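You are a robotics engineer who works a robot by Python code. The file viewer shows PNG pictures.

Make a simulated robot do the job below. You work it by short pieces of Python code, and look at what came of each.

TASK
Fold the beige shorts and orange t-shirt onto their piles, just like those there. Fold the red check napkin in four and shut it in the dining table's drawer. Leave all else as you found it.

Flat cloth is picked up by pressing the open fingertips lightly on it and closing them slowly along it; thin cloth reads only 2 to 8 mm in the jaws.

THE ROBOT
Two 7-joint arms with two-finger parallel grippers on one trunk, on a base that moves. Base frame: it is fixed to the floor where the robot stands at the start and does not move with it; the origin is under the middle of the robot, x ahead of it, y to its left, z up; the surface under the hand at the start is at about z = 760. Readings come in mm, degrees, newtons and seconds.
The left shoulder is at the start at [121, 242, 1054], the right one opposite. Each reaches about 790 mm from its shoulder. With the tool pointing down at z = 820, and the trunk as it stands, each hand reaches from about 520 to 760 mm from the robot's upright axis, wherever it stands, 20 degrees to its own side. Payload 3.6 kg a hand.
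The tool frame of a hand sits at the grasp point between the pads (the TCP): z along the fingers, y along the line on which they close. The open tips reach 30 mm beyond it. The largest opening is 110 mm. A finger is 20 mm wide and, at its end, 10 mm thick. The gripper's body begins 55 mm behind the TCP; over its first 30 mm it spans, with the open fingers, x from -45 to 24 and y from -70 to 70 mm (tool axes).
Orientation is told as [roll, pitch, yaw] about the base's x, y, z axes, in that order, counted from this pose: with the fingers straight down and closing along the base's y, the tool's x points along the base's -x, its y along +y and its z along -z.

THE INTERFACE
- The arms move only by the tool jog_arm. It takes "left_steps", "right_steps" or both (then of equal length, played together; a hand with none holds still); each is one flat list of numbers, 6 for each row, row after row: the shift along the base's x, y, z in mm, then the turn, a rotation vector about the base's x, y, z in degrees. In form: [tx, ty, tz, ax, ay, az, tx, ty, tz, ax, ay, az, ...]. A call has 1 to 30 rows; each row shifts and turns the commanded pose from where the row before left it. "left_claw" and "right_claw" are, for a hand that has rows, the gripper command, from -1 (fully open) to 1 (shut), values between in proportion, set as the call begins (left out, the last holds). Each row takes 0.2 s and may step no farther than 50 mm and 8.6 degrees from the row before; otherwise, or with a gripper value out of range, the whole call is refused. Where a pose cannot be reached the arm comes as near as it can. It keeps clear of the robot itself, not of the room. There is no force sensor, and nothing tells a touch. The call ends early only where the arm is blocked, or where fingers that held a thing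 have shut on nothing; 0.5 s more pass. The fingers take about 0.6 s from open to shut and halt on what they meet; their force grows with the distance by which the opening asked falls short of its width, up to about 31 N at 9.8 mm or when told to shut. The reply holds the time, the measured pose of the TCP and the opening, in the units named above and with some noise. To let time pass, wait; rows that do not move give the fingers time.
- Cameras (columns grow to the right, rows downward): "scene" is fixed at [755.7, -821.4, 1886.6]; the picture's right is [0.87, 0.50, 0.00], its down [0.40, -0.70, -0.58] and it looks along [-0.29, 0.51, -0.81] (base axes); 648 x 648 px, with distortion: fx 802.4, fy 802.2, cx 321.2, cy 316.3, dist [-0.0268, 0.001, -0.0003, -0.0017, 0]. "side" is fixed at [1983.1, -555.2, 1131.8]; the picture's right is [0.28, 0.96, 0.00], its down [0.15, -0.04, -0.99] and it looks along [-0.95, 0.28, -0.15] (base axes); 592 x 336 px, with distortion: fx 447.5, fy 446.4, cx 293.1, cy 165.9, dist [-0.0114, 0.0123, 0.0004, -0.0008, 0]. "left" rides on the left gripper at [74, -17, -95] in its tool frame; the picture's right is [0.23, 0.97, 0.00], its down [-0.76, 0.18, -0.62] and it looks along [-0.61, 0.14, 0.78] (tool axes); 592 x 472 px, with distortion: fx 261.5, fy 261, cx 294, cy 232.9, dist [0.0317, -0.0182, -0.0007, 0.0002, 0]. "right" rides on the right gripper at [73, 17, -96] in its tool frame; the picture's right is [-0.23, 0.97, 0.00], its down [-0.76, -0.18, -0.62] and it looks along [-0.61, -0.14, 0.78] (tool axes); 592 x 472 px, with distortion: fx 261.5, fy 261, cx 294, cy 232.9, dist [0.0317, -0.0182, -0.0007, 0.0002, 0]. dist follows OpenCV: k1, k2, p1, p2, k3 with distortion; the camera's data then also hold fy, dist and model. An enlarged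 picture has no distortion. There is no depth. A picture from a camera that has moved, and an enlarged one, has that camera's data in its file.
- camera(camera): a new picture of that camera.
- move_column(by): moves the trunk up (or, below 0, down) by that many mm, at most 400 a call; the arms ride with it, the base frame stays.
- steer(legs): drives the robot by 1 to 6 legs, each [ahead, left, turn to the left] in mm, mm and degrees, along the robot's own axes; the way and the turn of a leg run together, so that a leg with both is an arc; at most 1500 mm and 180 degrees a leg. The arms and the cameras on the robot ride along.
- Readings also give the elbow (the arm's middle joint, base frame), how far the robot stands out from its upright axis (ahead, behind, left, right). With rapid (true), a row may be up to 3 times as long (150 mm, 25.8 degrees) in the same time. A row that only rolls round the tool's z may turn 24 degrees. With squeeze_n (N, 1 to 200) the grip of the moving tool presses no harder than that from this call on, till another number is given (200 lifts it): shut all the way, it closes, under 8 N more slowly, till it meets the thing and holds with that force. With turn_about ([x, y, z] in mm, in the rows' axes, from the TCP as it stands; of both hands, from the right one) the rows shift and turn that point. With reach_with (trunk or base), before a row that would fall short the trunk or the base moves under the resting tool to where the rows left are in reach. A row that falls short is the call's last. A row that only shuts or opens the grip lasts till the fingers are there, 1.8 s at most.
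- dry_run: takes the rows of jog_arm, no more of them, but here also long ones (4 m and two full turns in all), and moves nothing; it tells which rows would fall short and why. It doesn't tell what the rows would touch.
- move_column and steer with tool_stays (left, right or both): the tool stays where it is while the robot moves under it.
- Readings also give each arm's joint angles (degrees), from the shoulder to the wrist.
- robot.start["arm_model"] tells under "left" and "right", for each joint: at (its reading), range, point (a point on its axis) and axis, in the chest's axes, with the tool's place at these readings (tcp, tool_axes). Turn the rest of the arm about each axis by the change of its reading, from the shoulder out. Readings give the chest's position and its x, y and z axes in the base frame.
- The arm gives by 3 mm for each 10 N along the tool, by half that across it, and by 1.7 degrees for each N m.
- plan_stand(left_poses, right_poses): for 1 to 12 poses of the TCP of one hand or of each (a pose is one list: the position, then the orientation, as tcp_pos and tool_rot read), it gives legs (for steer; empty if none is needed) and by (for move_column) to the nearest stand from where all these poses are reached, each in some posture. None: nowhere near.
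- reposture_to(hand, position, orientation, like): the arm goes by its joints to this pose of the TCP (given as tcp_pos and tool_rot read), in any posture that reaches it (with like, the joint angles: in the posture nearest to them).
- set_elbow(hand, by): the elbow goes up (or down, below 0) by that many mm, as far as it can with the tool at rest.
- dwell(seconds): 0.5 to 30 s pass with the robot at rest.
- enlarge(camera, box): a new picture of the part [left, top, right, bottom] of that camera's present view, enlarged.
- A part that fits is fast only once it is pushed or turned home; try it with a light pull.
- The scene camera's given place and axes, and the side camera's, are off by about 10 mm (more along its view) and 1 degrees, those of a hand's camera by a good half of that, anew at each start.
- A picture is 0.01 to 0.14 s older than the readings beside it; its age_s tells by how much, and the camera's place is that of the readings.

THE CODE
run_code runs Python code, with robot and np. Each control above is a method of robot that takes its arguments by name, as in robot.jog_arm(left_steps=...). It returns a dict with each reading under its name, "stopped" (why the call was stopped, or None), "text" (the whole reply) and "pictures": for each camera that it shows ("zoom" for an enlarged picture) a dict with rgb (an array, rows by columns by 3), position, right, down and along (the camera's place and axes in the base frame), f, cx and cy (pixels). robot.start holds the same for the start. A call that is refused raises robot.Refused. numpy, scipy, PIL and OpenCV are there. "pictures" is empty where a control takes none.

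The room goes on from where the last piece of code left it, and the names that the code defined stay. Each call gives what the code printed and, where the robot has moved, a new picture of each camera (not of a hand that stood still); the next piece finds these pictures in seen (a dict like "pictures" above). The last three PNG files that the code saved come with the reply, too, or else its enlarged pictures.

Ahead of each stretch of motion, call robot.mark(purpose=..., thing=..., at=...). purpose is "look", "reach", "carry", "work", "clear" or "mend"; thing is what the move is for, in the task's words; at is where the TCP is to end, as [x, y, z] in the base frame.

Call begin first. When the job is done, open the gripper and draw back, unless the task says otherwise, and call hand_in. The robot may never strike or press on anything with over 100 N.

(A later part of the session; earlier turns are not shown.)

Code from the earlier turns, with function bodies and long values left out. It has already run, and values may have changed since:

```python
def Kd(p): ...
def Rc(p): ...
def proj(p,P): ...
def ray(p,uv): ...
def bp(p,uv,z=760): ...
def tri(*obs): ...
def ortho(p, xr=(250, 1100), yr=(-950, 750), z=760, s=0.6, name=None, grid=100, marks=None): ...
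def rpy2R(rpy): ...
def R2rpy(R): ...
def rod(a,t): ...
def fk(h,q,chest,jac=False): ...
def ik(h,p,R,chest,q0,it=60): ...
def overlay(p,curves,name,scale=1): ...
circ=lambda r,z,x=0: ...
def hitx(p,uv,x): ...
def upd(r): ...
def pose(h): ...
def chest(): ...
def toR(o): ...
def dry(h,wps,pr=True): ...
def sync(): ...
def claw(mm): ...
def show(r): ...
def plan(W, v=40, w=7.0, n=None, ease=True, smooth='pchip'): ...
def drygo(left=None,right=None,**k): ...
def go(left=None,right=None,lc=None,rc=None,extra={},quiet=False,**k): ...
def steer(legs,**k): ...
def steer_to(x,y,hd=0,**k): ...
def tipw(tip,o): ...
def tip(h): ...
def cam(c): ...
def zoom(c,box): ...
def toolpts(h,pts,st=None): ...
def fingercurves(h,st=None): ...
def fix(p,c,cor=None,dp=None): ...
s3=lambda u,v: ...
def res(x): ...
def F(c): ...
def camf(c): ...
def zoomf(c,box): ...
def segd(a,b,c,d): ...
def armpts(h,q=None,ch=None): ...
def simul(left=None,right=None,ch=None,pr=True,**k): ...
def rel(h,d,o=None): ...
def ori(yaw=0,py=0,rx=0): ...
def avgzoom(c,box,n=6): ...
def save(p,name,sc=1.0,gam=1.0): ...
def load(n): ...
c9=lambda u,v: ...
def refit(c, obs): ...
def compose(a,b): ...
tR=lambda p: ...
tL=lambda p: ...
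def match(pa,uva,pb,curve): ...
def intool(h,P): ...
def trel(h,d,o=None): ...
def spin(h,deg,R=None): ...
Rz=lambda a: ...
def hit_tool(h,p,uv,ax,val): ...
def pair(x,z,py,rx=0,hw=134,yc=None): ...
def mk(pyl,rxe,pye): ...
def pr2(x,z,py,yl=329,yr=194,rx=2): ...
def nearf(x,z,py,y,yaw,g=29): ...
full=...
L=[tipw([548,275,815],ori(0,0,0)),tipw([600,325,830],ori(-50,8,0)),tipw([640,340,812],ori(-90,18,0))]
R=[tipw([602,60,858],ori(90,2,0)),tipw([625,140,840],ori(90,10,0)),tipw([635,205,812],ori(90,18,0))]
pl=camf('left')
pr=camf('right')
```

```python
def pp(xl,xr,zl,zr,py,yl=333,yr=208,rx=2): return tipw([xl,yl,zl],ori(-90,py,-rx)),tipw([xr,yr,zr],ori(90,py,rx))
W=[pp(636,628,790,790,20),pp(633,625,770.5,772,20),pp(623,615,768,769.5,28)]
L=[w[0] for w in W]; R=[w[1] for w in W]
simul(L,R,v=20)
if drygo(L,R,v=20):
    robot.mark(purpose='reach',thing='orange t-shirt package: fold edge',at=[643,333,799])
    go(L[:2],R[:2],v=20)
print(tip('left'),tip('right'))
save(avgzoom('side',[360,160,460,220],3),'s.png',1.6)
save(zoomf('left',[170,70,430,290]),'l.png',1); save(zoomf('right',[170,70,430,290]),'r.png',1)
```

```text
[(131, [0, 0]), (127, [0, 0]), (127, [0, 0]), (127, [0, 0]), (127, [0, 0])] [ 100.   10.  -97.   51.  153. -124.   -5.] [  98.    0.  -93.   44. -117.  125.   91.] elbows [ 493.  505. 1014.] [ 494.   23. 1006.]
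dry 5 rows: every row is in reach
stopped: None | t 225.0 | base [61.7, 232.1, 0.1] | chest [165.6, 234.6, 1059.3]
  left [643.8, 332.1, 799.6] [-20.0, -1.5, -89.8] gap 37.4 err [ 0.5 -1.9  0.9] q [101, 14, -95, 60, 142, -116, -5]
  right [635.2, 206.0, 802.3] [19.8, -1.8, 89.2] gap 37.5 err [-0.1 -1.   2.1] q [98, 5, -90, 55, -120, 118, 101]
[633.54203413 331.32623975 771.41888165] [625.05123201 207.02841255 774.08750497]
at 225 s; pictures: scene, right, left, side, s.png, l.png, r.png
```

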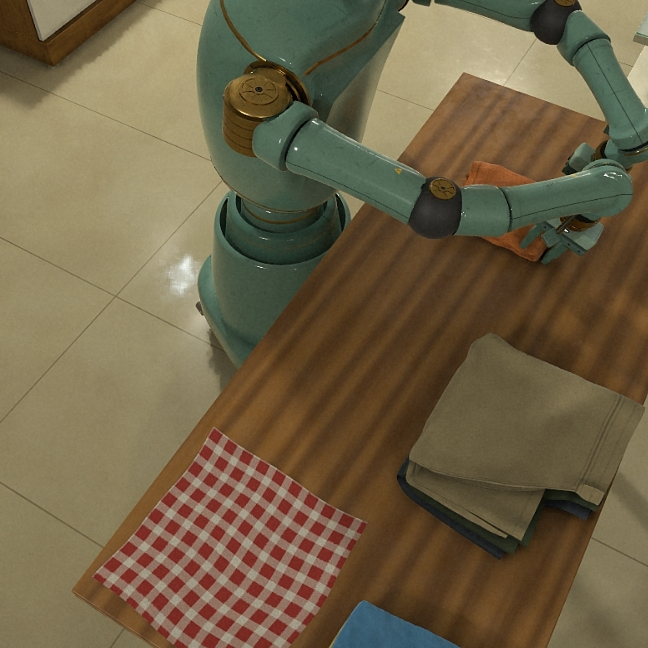

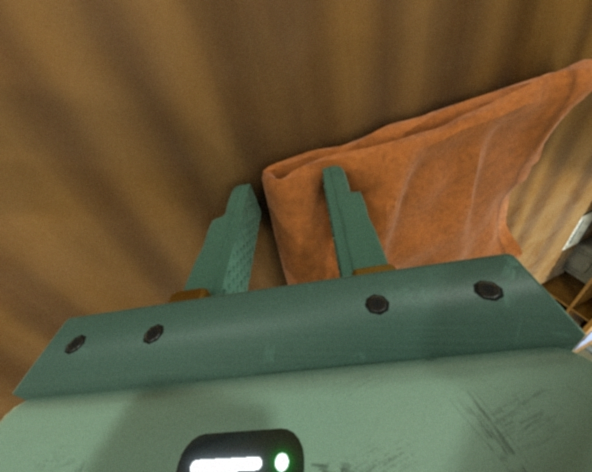

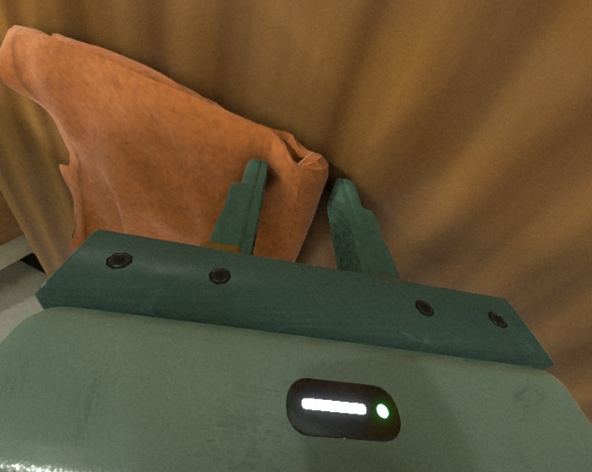

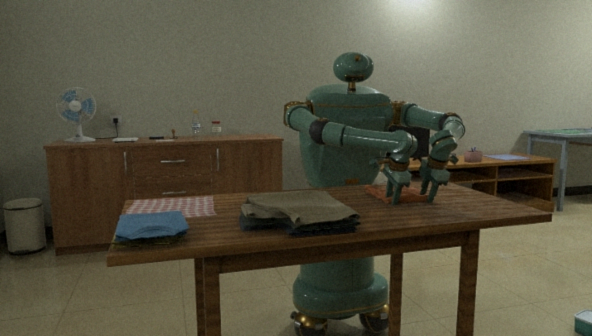

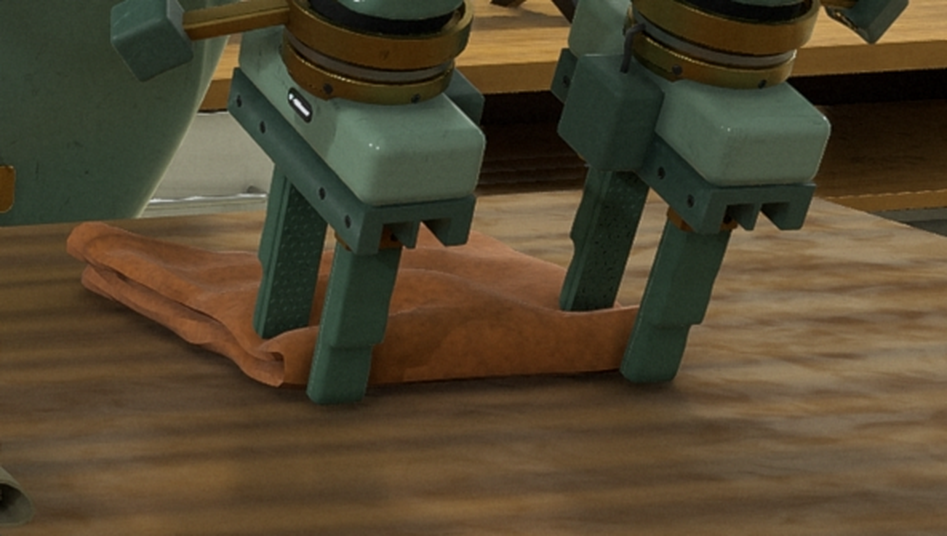

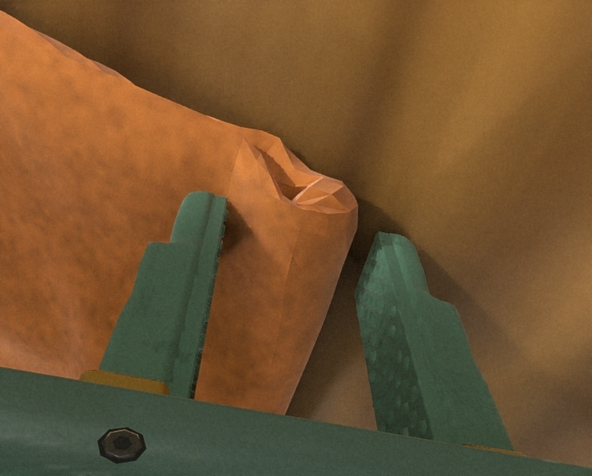

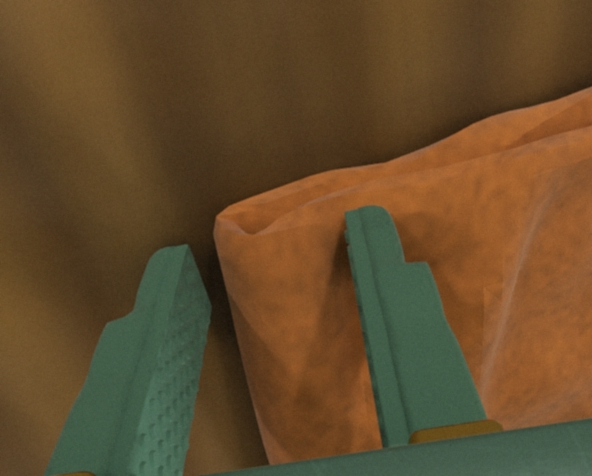

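```python
w=pp(623,615,767.5,770,28)
go([w[0]],[w[1]],lc=0,rc=0,n=4,ease=False,extra=dict(squeeze_n=16))
print(tip('left'),tip('right'))
save(avgzoom('side',[360,160,460,220],3),'s.png',1.6)
save(zoomf('left',[170,70,430,290]),'l.png',1); save(zoomf('right',[170,70,430,290]),'r.png',1)
```

```text
stopped: None | t 226.5 | base [61.6, 232.1, 0.1] | chest [164.8, 234.8, 1059.0]
  left [638.2, 331.8, 796.7] [-28.2, -1.5, -89.6] gap 9.7 err [ 1.1 -2.2  2.7] q [100, 9, -96, 50, 153, -125, -5]
  right [628.7, 207.2, 798.2] [27.7, -1.7, 89.1] gap 8.4 err [-0.4  0.2  1.7] q [98, 0, -93, 44, -116, 125, 92]
[624.02865422 331.00895182 770.26995646] [614.76883622 208.20693454 771.64988214]
at 226 s; pictures: scene, right, left, side, s.png, l.png, r.png
```

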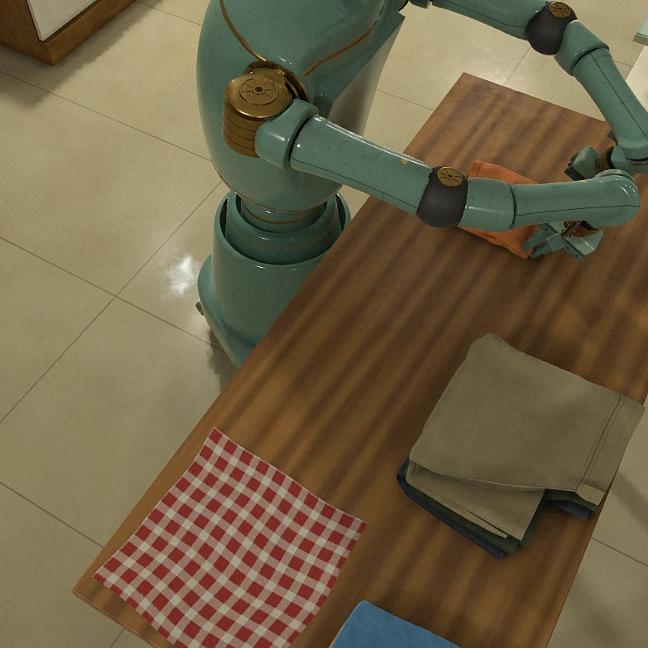

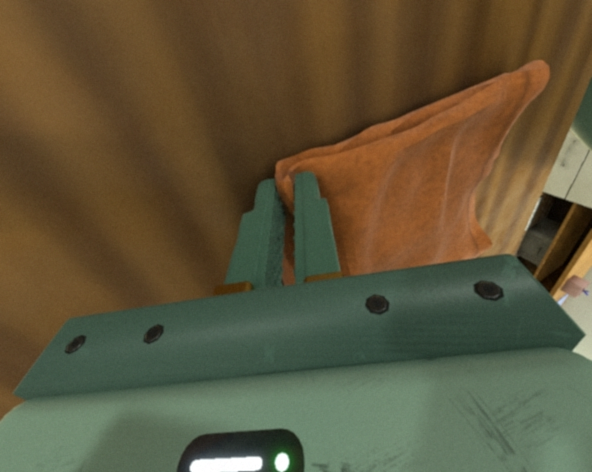

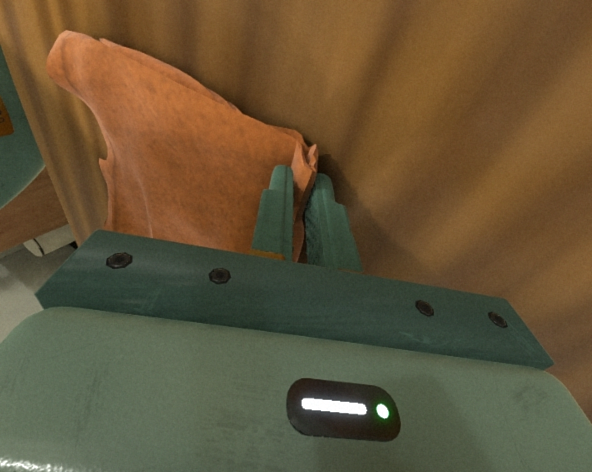

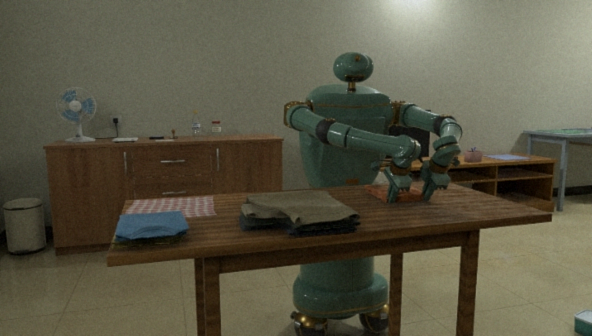

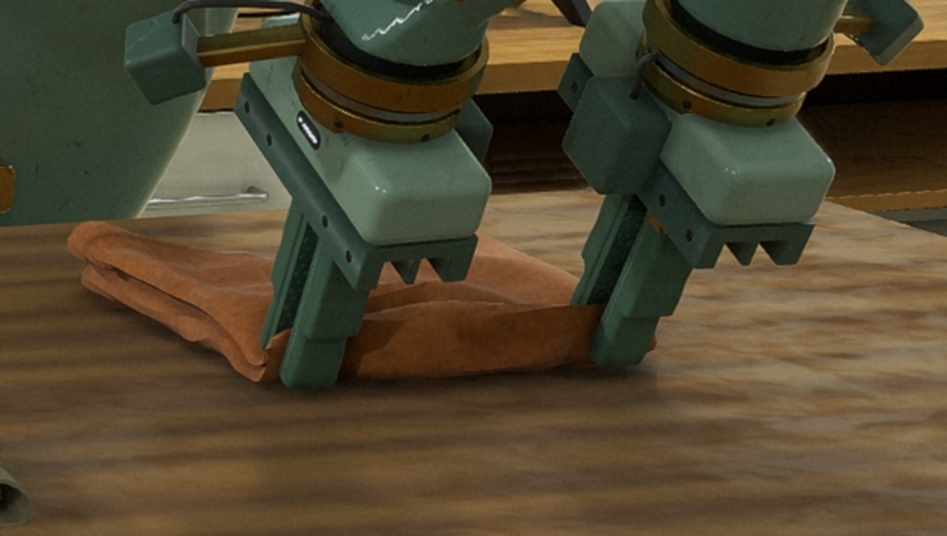

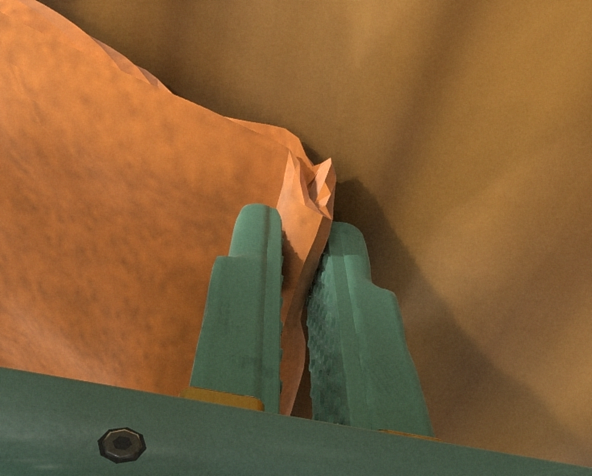

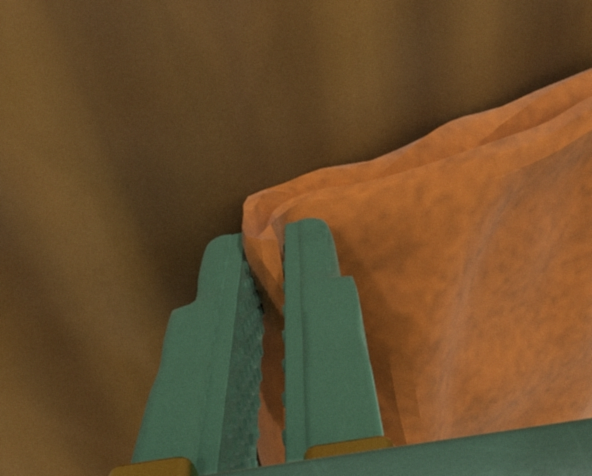

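```python
W=[pp(618,612,815,815,28),pp(585,582,900,900,16),pp(545,545,960,960,4),pp(530,530,990,990,0)]
L=[w[0] for w in W]; R=[w[1] for w in W]
simul(L,R,v=30)
if drygo(L,R,v=30):
    robot.mark(purpose='carry',thing='orange t-shirt to its pile',at=[530,333,1020])
    go(L,R,lc=0,rc=0,v=28,extra=dict(squeeze_n=200))
save(avgzoom('side',[330,110,470,220],3),'s.png',1.6)
save(zoomf('scene',[430,60,630,260]),'c.png',1.3)
```

```text
[(127, [0, 0]), (127, [0, 0]), (127, [0, 0]), (127, [0, 0]), (127, [0, 0]), (127, [0, 0]), (127, [0, 0]), (127, [0, 0]), (127, [0, 0]), (127, [0, 0])] [ 131.   31.  -90.  107.  152. -115.   25.] [ 119.   17.  -76.  100. -121.  130.  129.] elbows [ 439.  613. 1170.] [ 481.  -73. 1127.]
dry 10 rows: every row is in reach
stopped: None | t 229.2 | base [61.7, 232.1, 0.1] | chest [166.1, 234.8, 1059.2]
  left [531.5, 332.4, 1020.9] [-0.1, -1.8, -90.1] gap 7.1 err [ 1.5 -1.6  0.9] q [132, 31, -91, 107, 152, -114, 24]
  right [530.0, 206.8, 1019.1] [0.0, -1.8, 89.8] gap 6.3 err [ 0.  -0.2 -0.9] q [118, 17, -75, 100, -123, 131, 129]
at 230 s; pictures: scene, right, left, side, s.png, c.png
```

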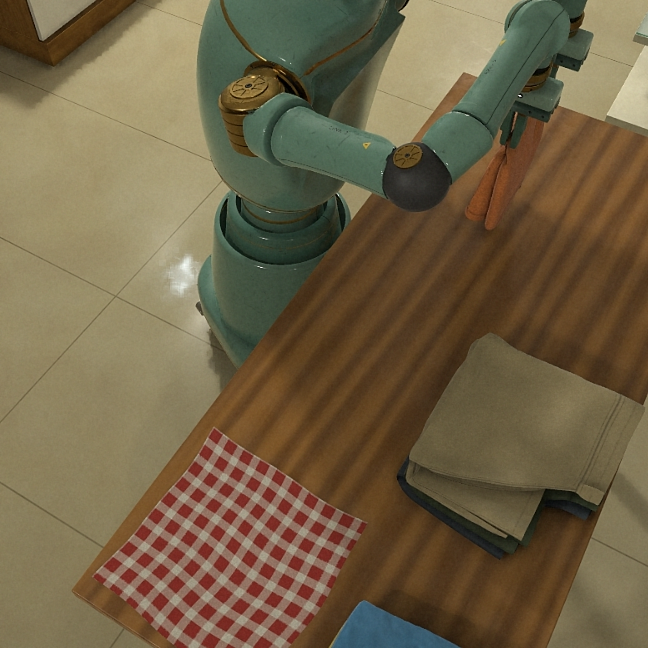

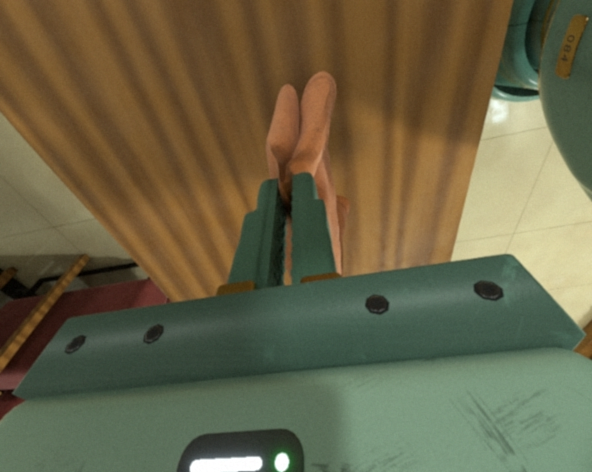

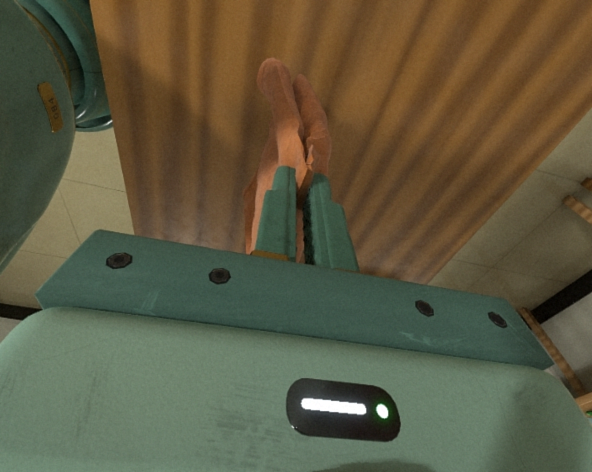

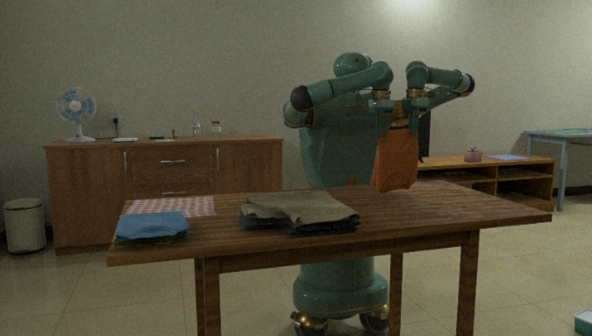

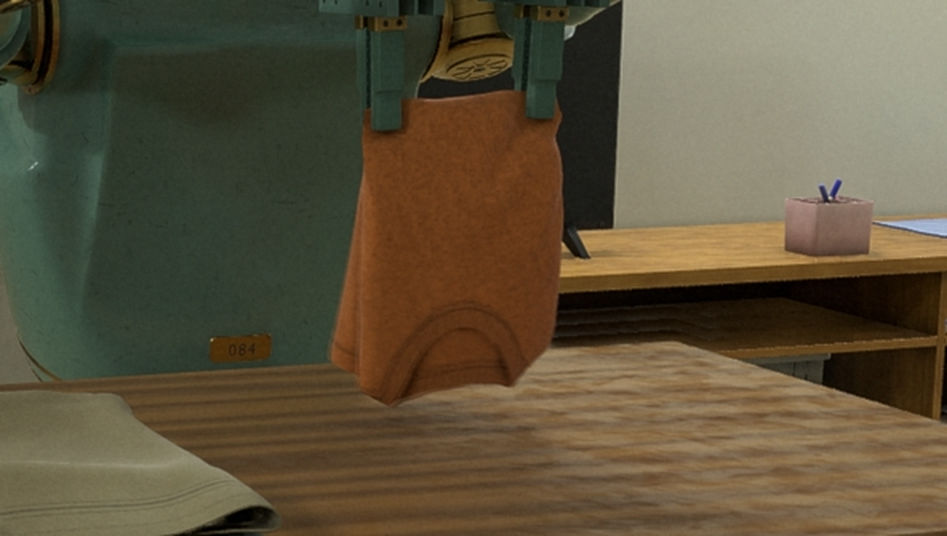

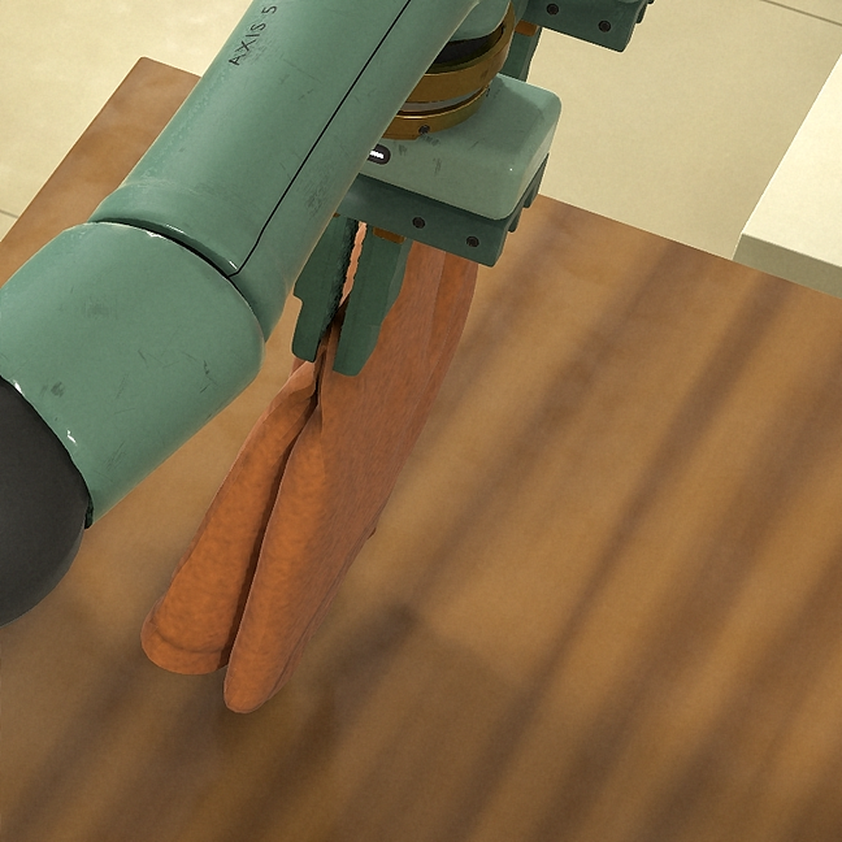

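```python
ortho(zoomf('scene',[60,340,480,648]),xr=(270,900),yr=(-720,-330),s=1.6,name='o1.png',grid=50,z=762)
ps=avgzoom('side',[100,185,220,255],4); save(ps,'s.png',1.6)
ortho(zoomf('scene',[300,560,480,648]),xr=(600,900),yr=(-720,-450),s=2.5,name='o2.png',grid=25,z=790)
for P in [(648,-500,785),(648,-680,785),(855,-500,785),(855,-680,785)]:
    print(P, (proj(ps,np.array([P],float))*1.6).round())
```

```text
(648, -500, 785) [[660. 225.]]
(648, -680, 785) [[169. 268.]]
(855, -500, 785) [[696. 377.]]
(855, -680, 785) [[118. 435.]]
at 231 s; pictures: o1.png, s.png, o2.png
```

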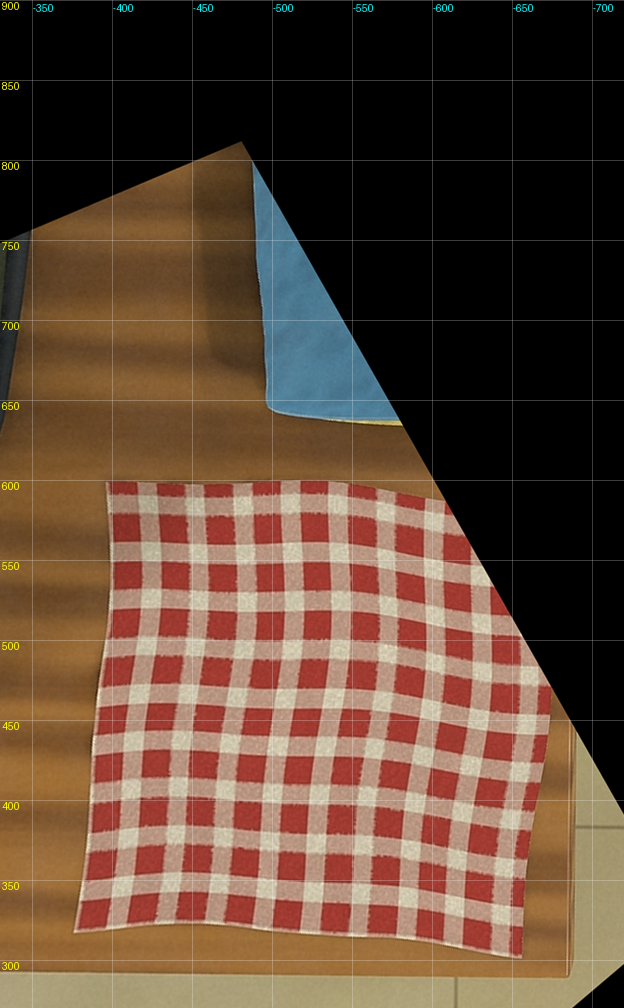

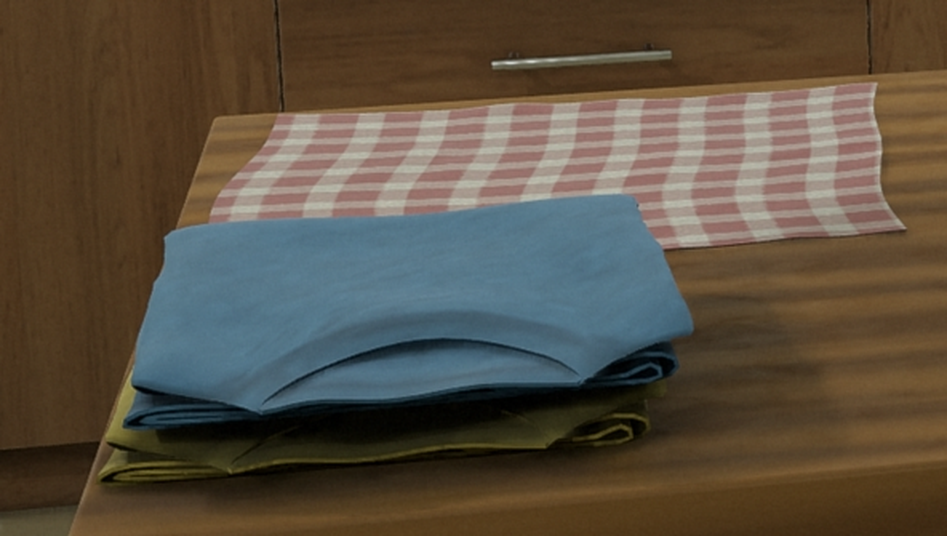

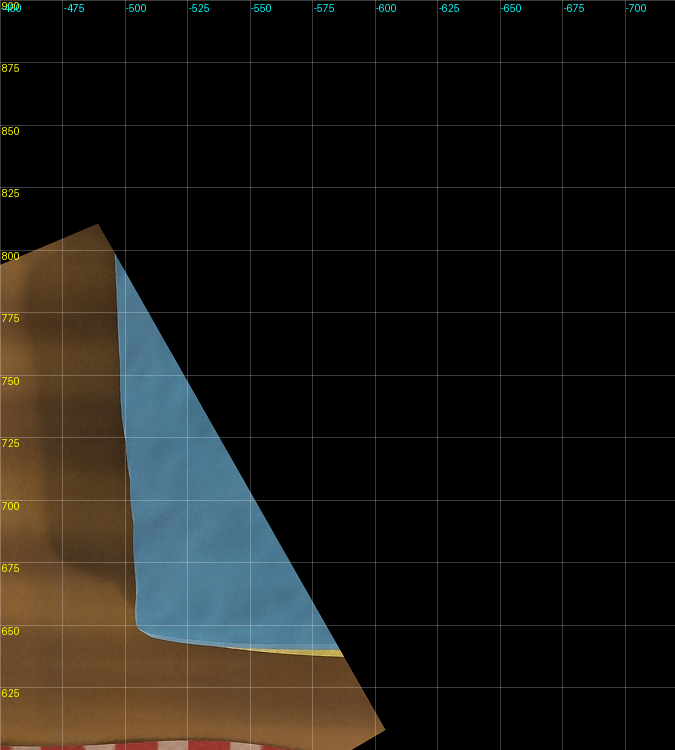

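```python
robot.mark(purpose='carry',thing='orange t-shirt to its pile',at=[530,-488,1020])
r=steer_to(64,-589,0)
print(tip('left'),tip('right'))
save(avgzoom('side',[80,90,260,260],3),'s.png',1.4)
```

```text
stopped: None | t 235.2 | base [63.2, -606.6, -0.2] | chest [166.6, -610.3, 1059.4]
  left [532.5, -514.9, 1020.6] [-0.2, -1.7, -90.5] gap 7.1 err [0. 0. 0.] q [132, 30, -91, 107, 153, -114, 24]
  right [530.8, -640.7, 1019.5] [0.0, -1.8, 89.4] gap 6.3 err [0. 0. 0.] q [118, 17, -75, 100, -123, 131, 129]
[ 532.38751799 -515.78903417  990.61338689] [ 530.8098678  -639.7577289   989.51480319]
at 235 s; pictures: scene, right, left, side, s.png
```

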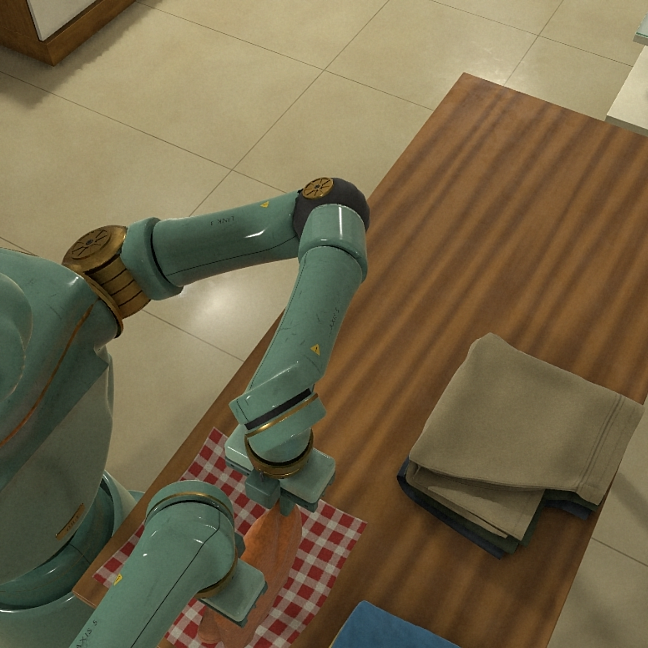

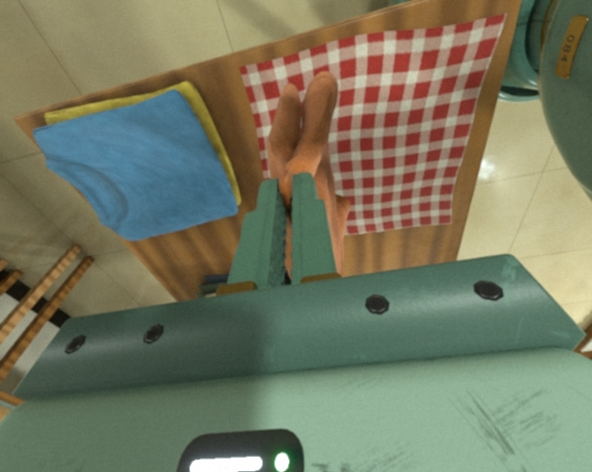

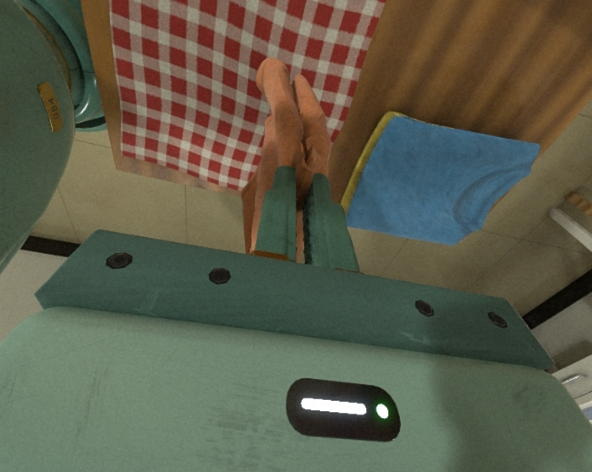

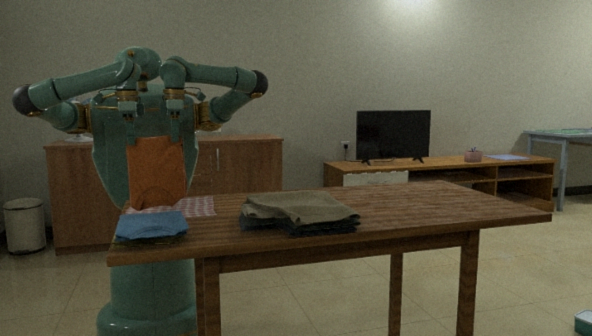

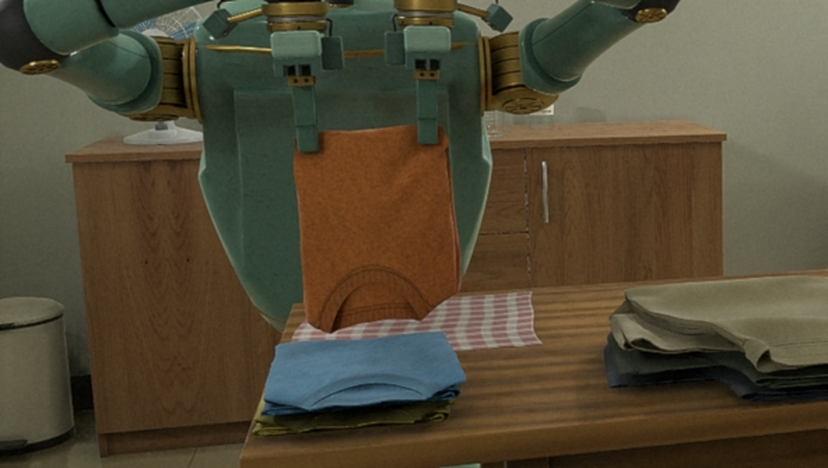

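```python
pl=camf('left'); pr=camf('right')
zl=zoomf('left',[320,70,570,270]); zr=zoomf('right',[10,60,260,260])
ortho(zl,xr=(600,910),yr=(-720,-460),s=2.8,name='l.png',grid=20,z=790)
ortho(zr,xr=(600,910),yr=(-720,-460),s=2.8,name='r.png',grid=20,z=790)
ortho(zoomf('right',[200,0,540,270]),xr=(270,640),yr=(-720,-350),s=2.2,name='o1.png',grid=20,z=761)
```

```text
at 236 s; pictures: l.png, r.png, o1.png
```

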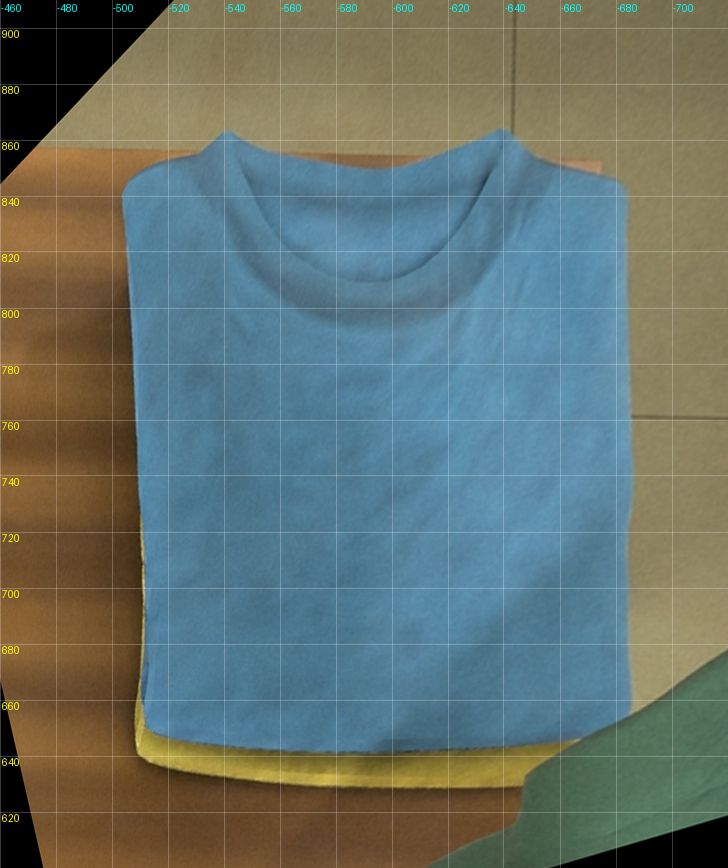

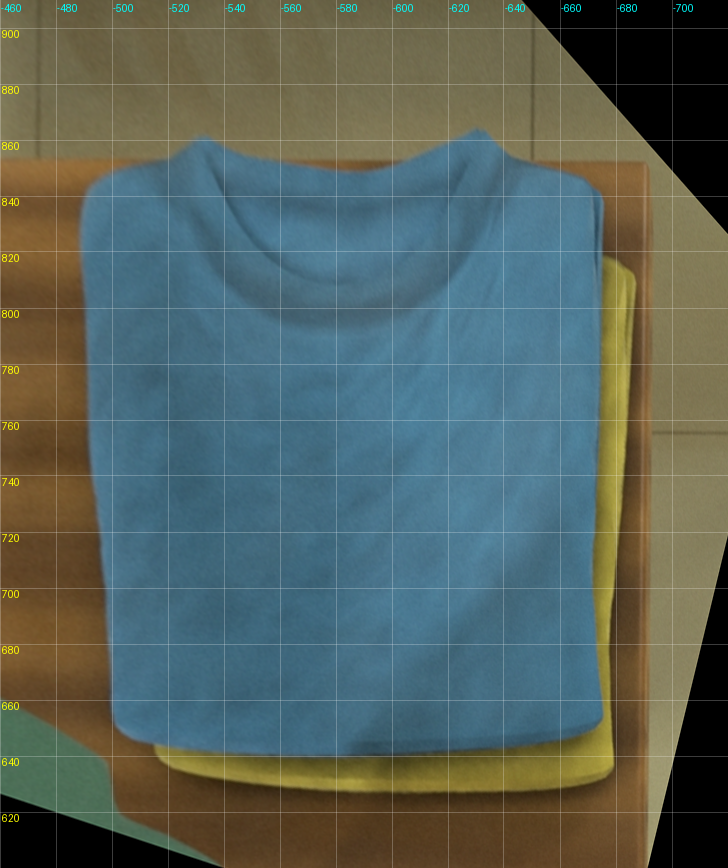

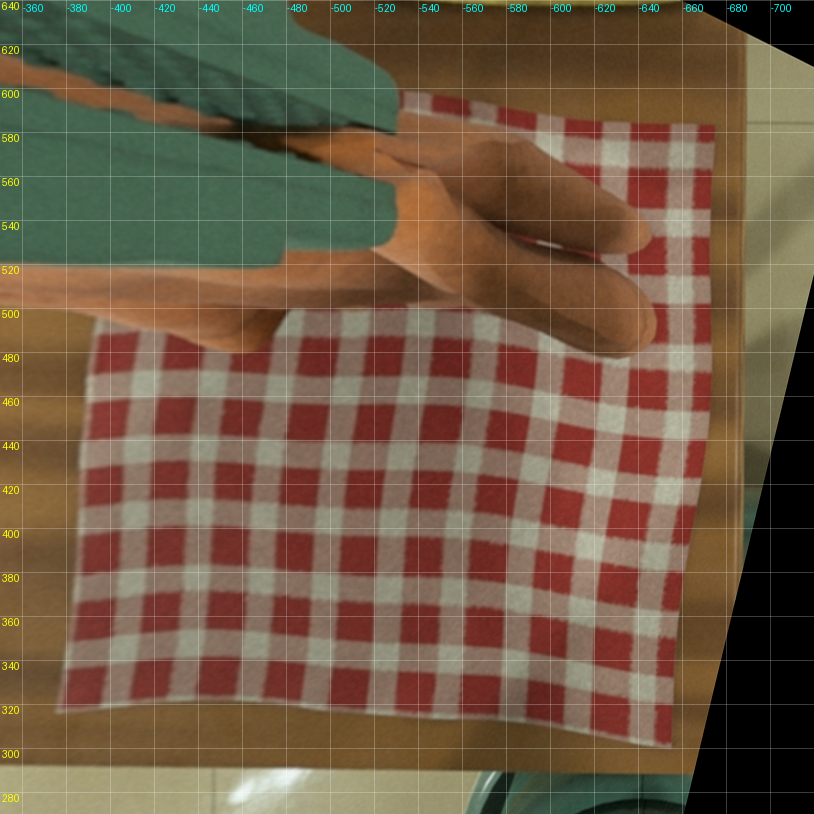

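```python
def tp(x,z,py,yc,hw=62,rx=2): return tipw([x,yc+hw+1.5,z],ori(-90,py,-rx)),tipw([x,yc-hw+0.5,z],ori(90,py,rx))
W=[tp(600,1015,-6,-582),tp(740,1022,-22,-589),tp(832,1010,-33,-592)]
L=[w[0] for w in W]; R=[w[1] for w in W]
W2=W+[tp(800,975,-38,-592),tp(730,905,-45,-593),tp(665,815,-50,-595)]
simul([w[0] for w in W2],[w[1] for w in W2],v=35)
if drygo([w[0] for w in W2],[w[1] for w in W2],v=35):
    robot.mark(purpose='carry',thing='orange t-shirt to its pile',at=[816,-529,1035])
    go(L,R,v=32)
save(avgzoom('side',[70,100,250,270],3),'s.png',1.4)
save(camf('left'),'l.png',1.5); save(camf('right'),'r.png',1.5)
```

```text
[(127, [0, 0]), (127, [0, 0]), (127, [0, 0]), (127, [0, 0]), (127, [0, 0]), (127, [0, 0]), (127, [0, 0]), (127, [0, 0]), (127, [0, 0]), (127, [0, 0]), (127, [0, 0]), (127, [0, 0]), (127, [0, 0]), (127, [0, 0]), (127, [0, 0]), (127, [0, 17]), (127, [0, 26])] [  98.   30. -100.  118.   57.  -99.   37.] [ 114.   19. -112.  110. -162.   87.  166.] elbows [ 468. -240. 1007.] [ 486. -931. 1081.]
dry 17 rows: right hand would fall short: row 16, 17 (row 16: joint 5, 7 at its end (1 is at the shoulder); short by 13.0 mm and 1.0 degrees; another posture of the arm reaches the last pose; with reach_with the robot looks for a place from which the rows are in reach)
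at 236 s; pictures: scene, side, s.png, l.png, r.png
```

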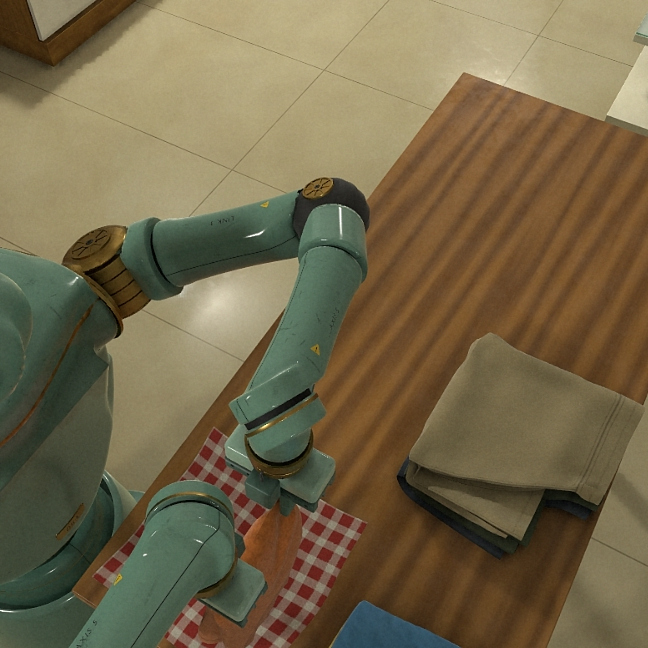

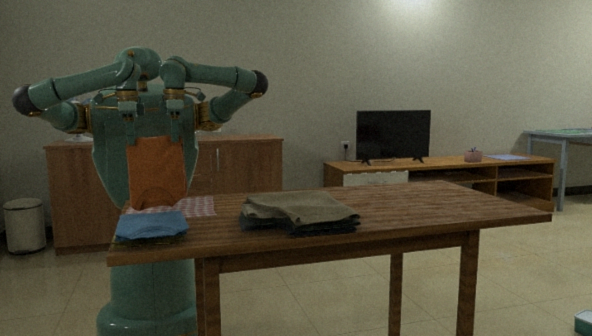

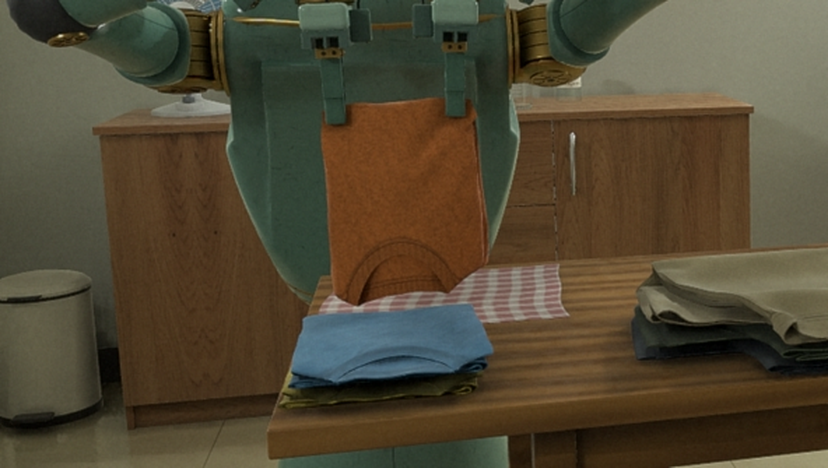

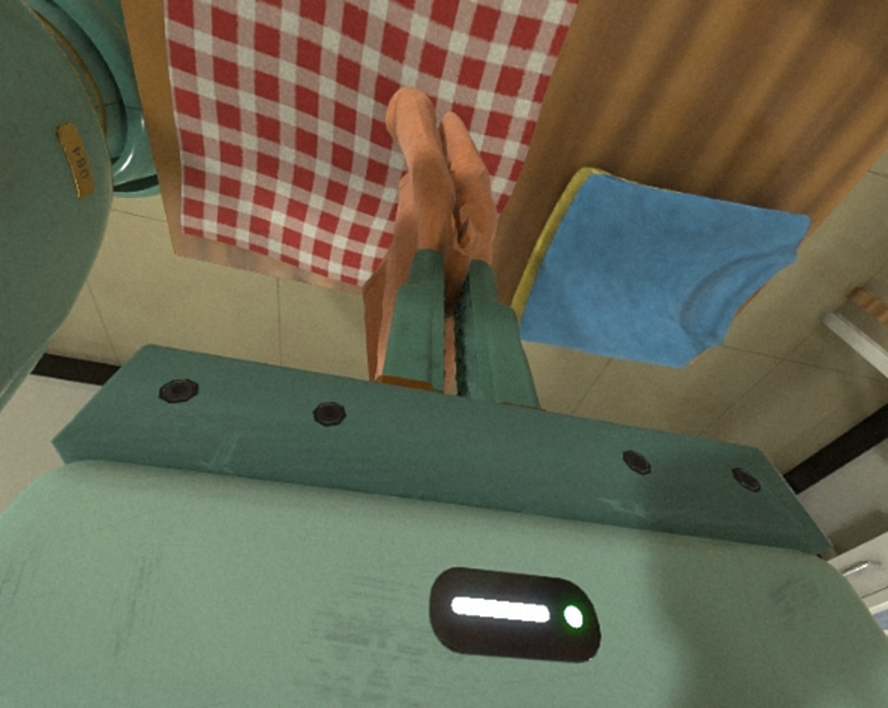

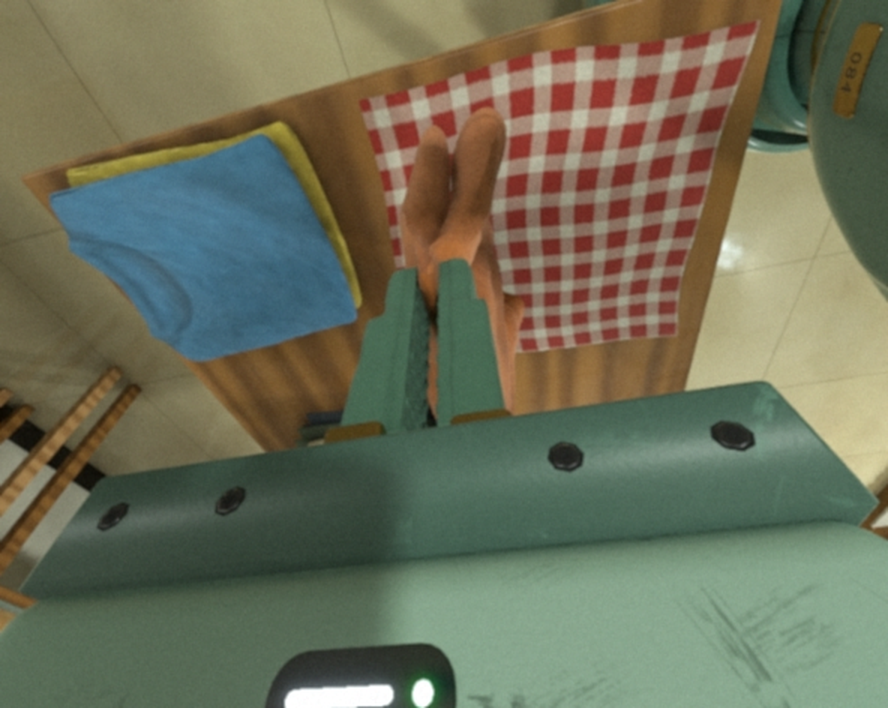

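```python
for pe in (-42,-36,-30):
    W2=W+[tp(800,975,-34,-592),tp(730,905,(-34+pe)/2,-593),tp(662,812,pe,-595),tp(630,860,pe,-595)]
    print(pe); simul([w[0] for w in W2],[w[1] for w in W2],v=35)
    ok=drygo([w[0] for w in W2],[w[1] for w in W2],v=35)
    if ok: break
if ok:
    robot.mark(purpose='carry',thing='orange t-shirt to its pile',at=[816,-529,1035])
    go(L,R,v=32)
save(avgzoom('side',[70,100,250,270],3),'s.png',1.4)
save(camf('left'),'l.png',1.5); save(camf('right'),'r.png',1.5)
```

```text
-42
[(127, [0, 0]), (127, [0, 0]), (127, [0, 0]), (127, [0, 0]), (127, [0, 0]), (127, [0, 0]), (127, [0, 0]), (127, [0, 0]), (127, [0, 0]), (127, [0, 0]), (127, [0, 0]), (127, [0, 0]), (127, [0, 0]), (127, [0, 0]), (127, [0, 0]), (127, [0, 0]), (127, [0, 10]), (127, [0, 0]), (127, [0, 0])] [ 106.   31.  -95.  123.   77. -105.   38.] [ 119.   21. -109.  119. -157.   93.  168.] elbows [ 470. -236. 1047.] [ 479. -940. 1112.]
dry 19 rows: every row is in reach
stopped: None | t 239.2 | base [63.2, -606.3, -0.2] | chest [166.8, -609.4, 1059.2]
  left [815.5, -527.4, 1035.0] [32.9, -1.7, -91.3] gap 7.0 err [-0.2  0.1 -0.1] q [117, 9, -80, 52, 100, -96, -19]
  right [815.4, -654.0, 1034.6] [-32.8, -1.6, 91.0] gap 6.2 err [-0.3  0.5 -0.5] q [118, 1, -82, 44, -137, 94, 104]
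at 240 s; pictures: scene, right, left, side, s.png, l.png, r.png
```

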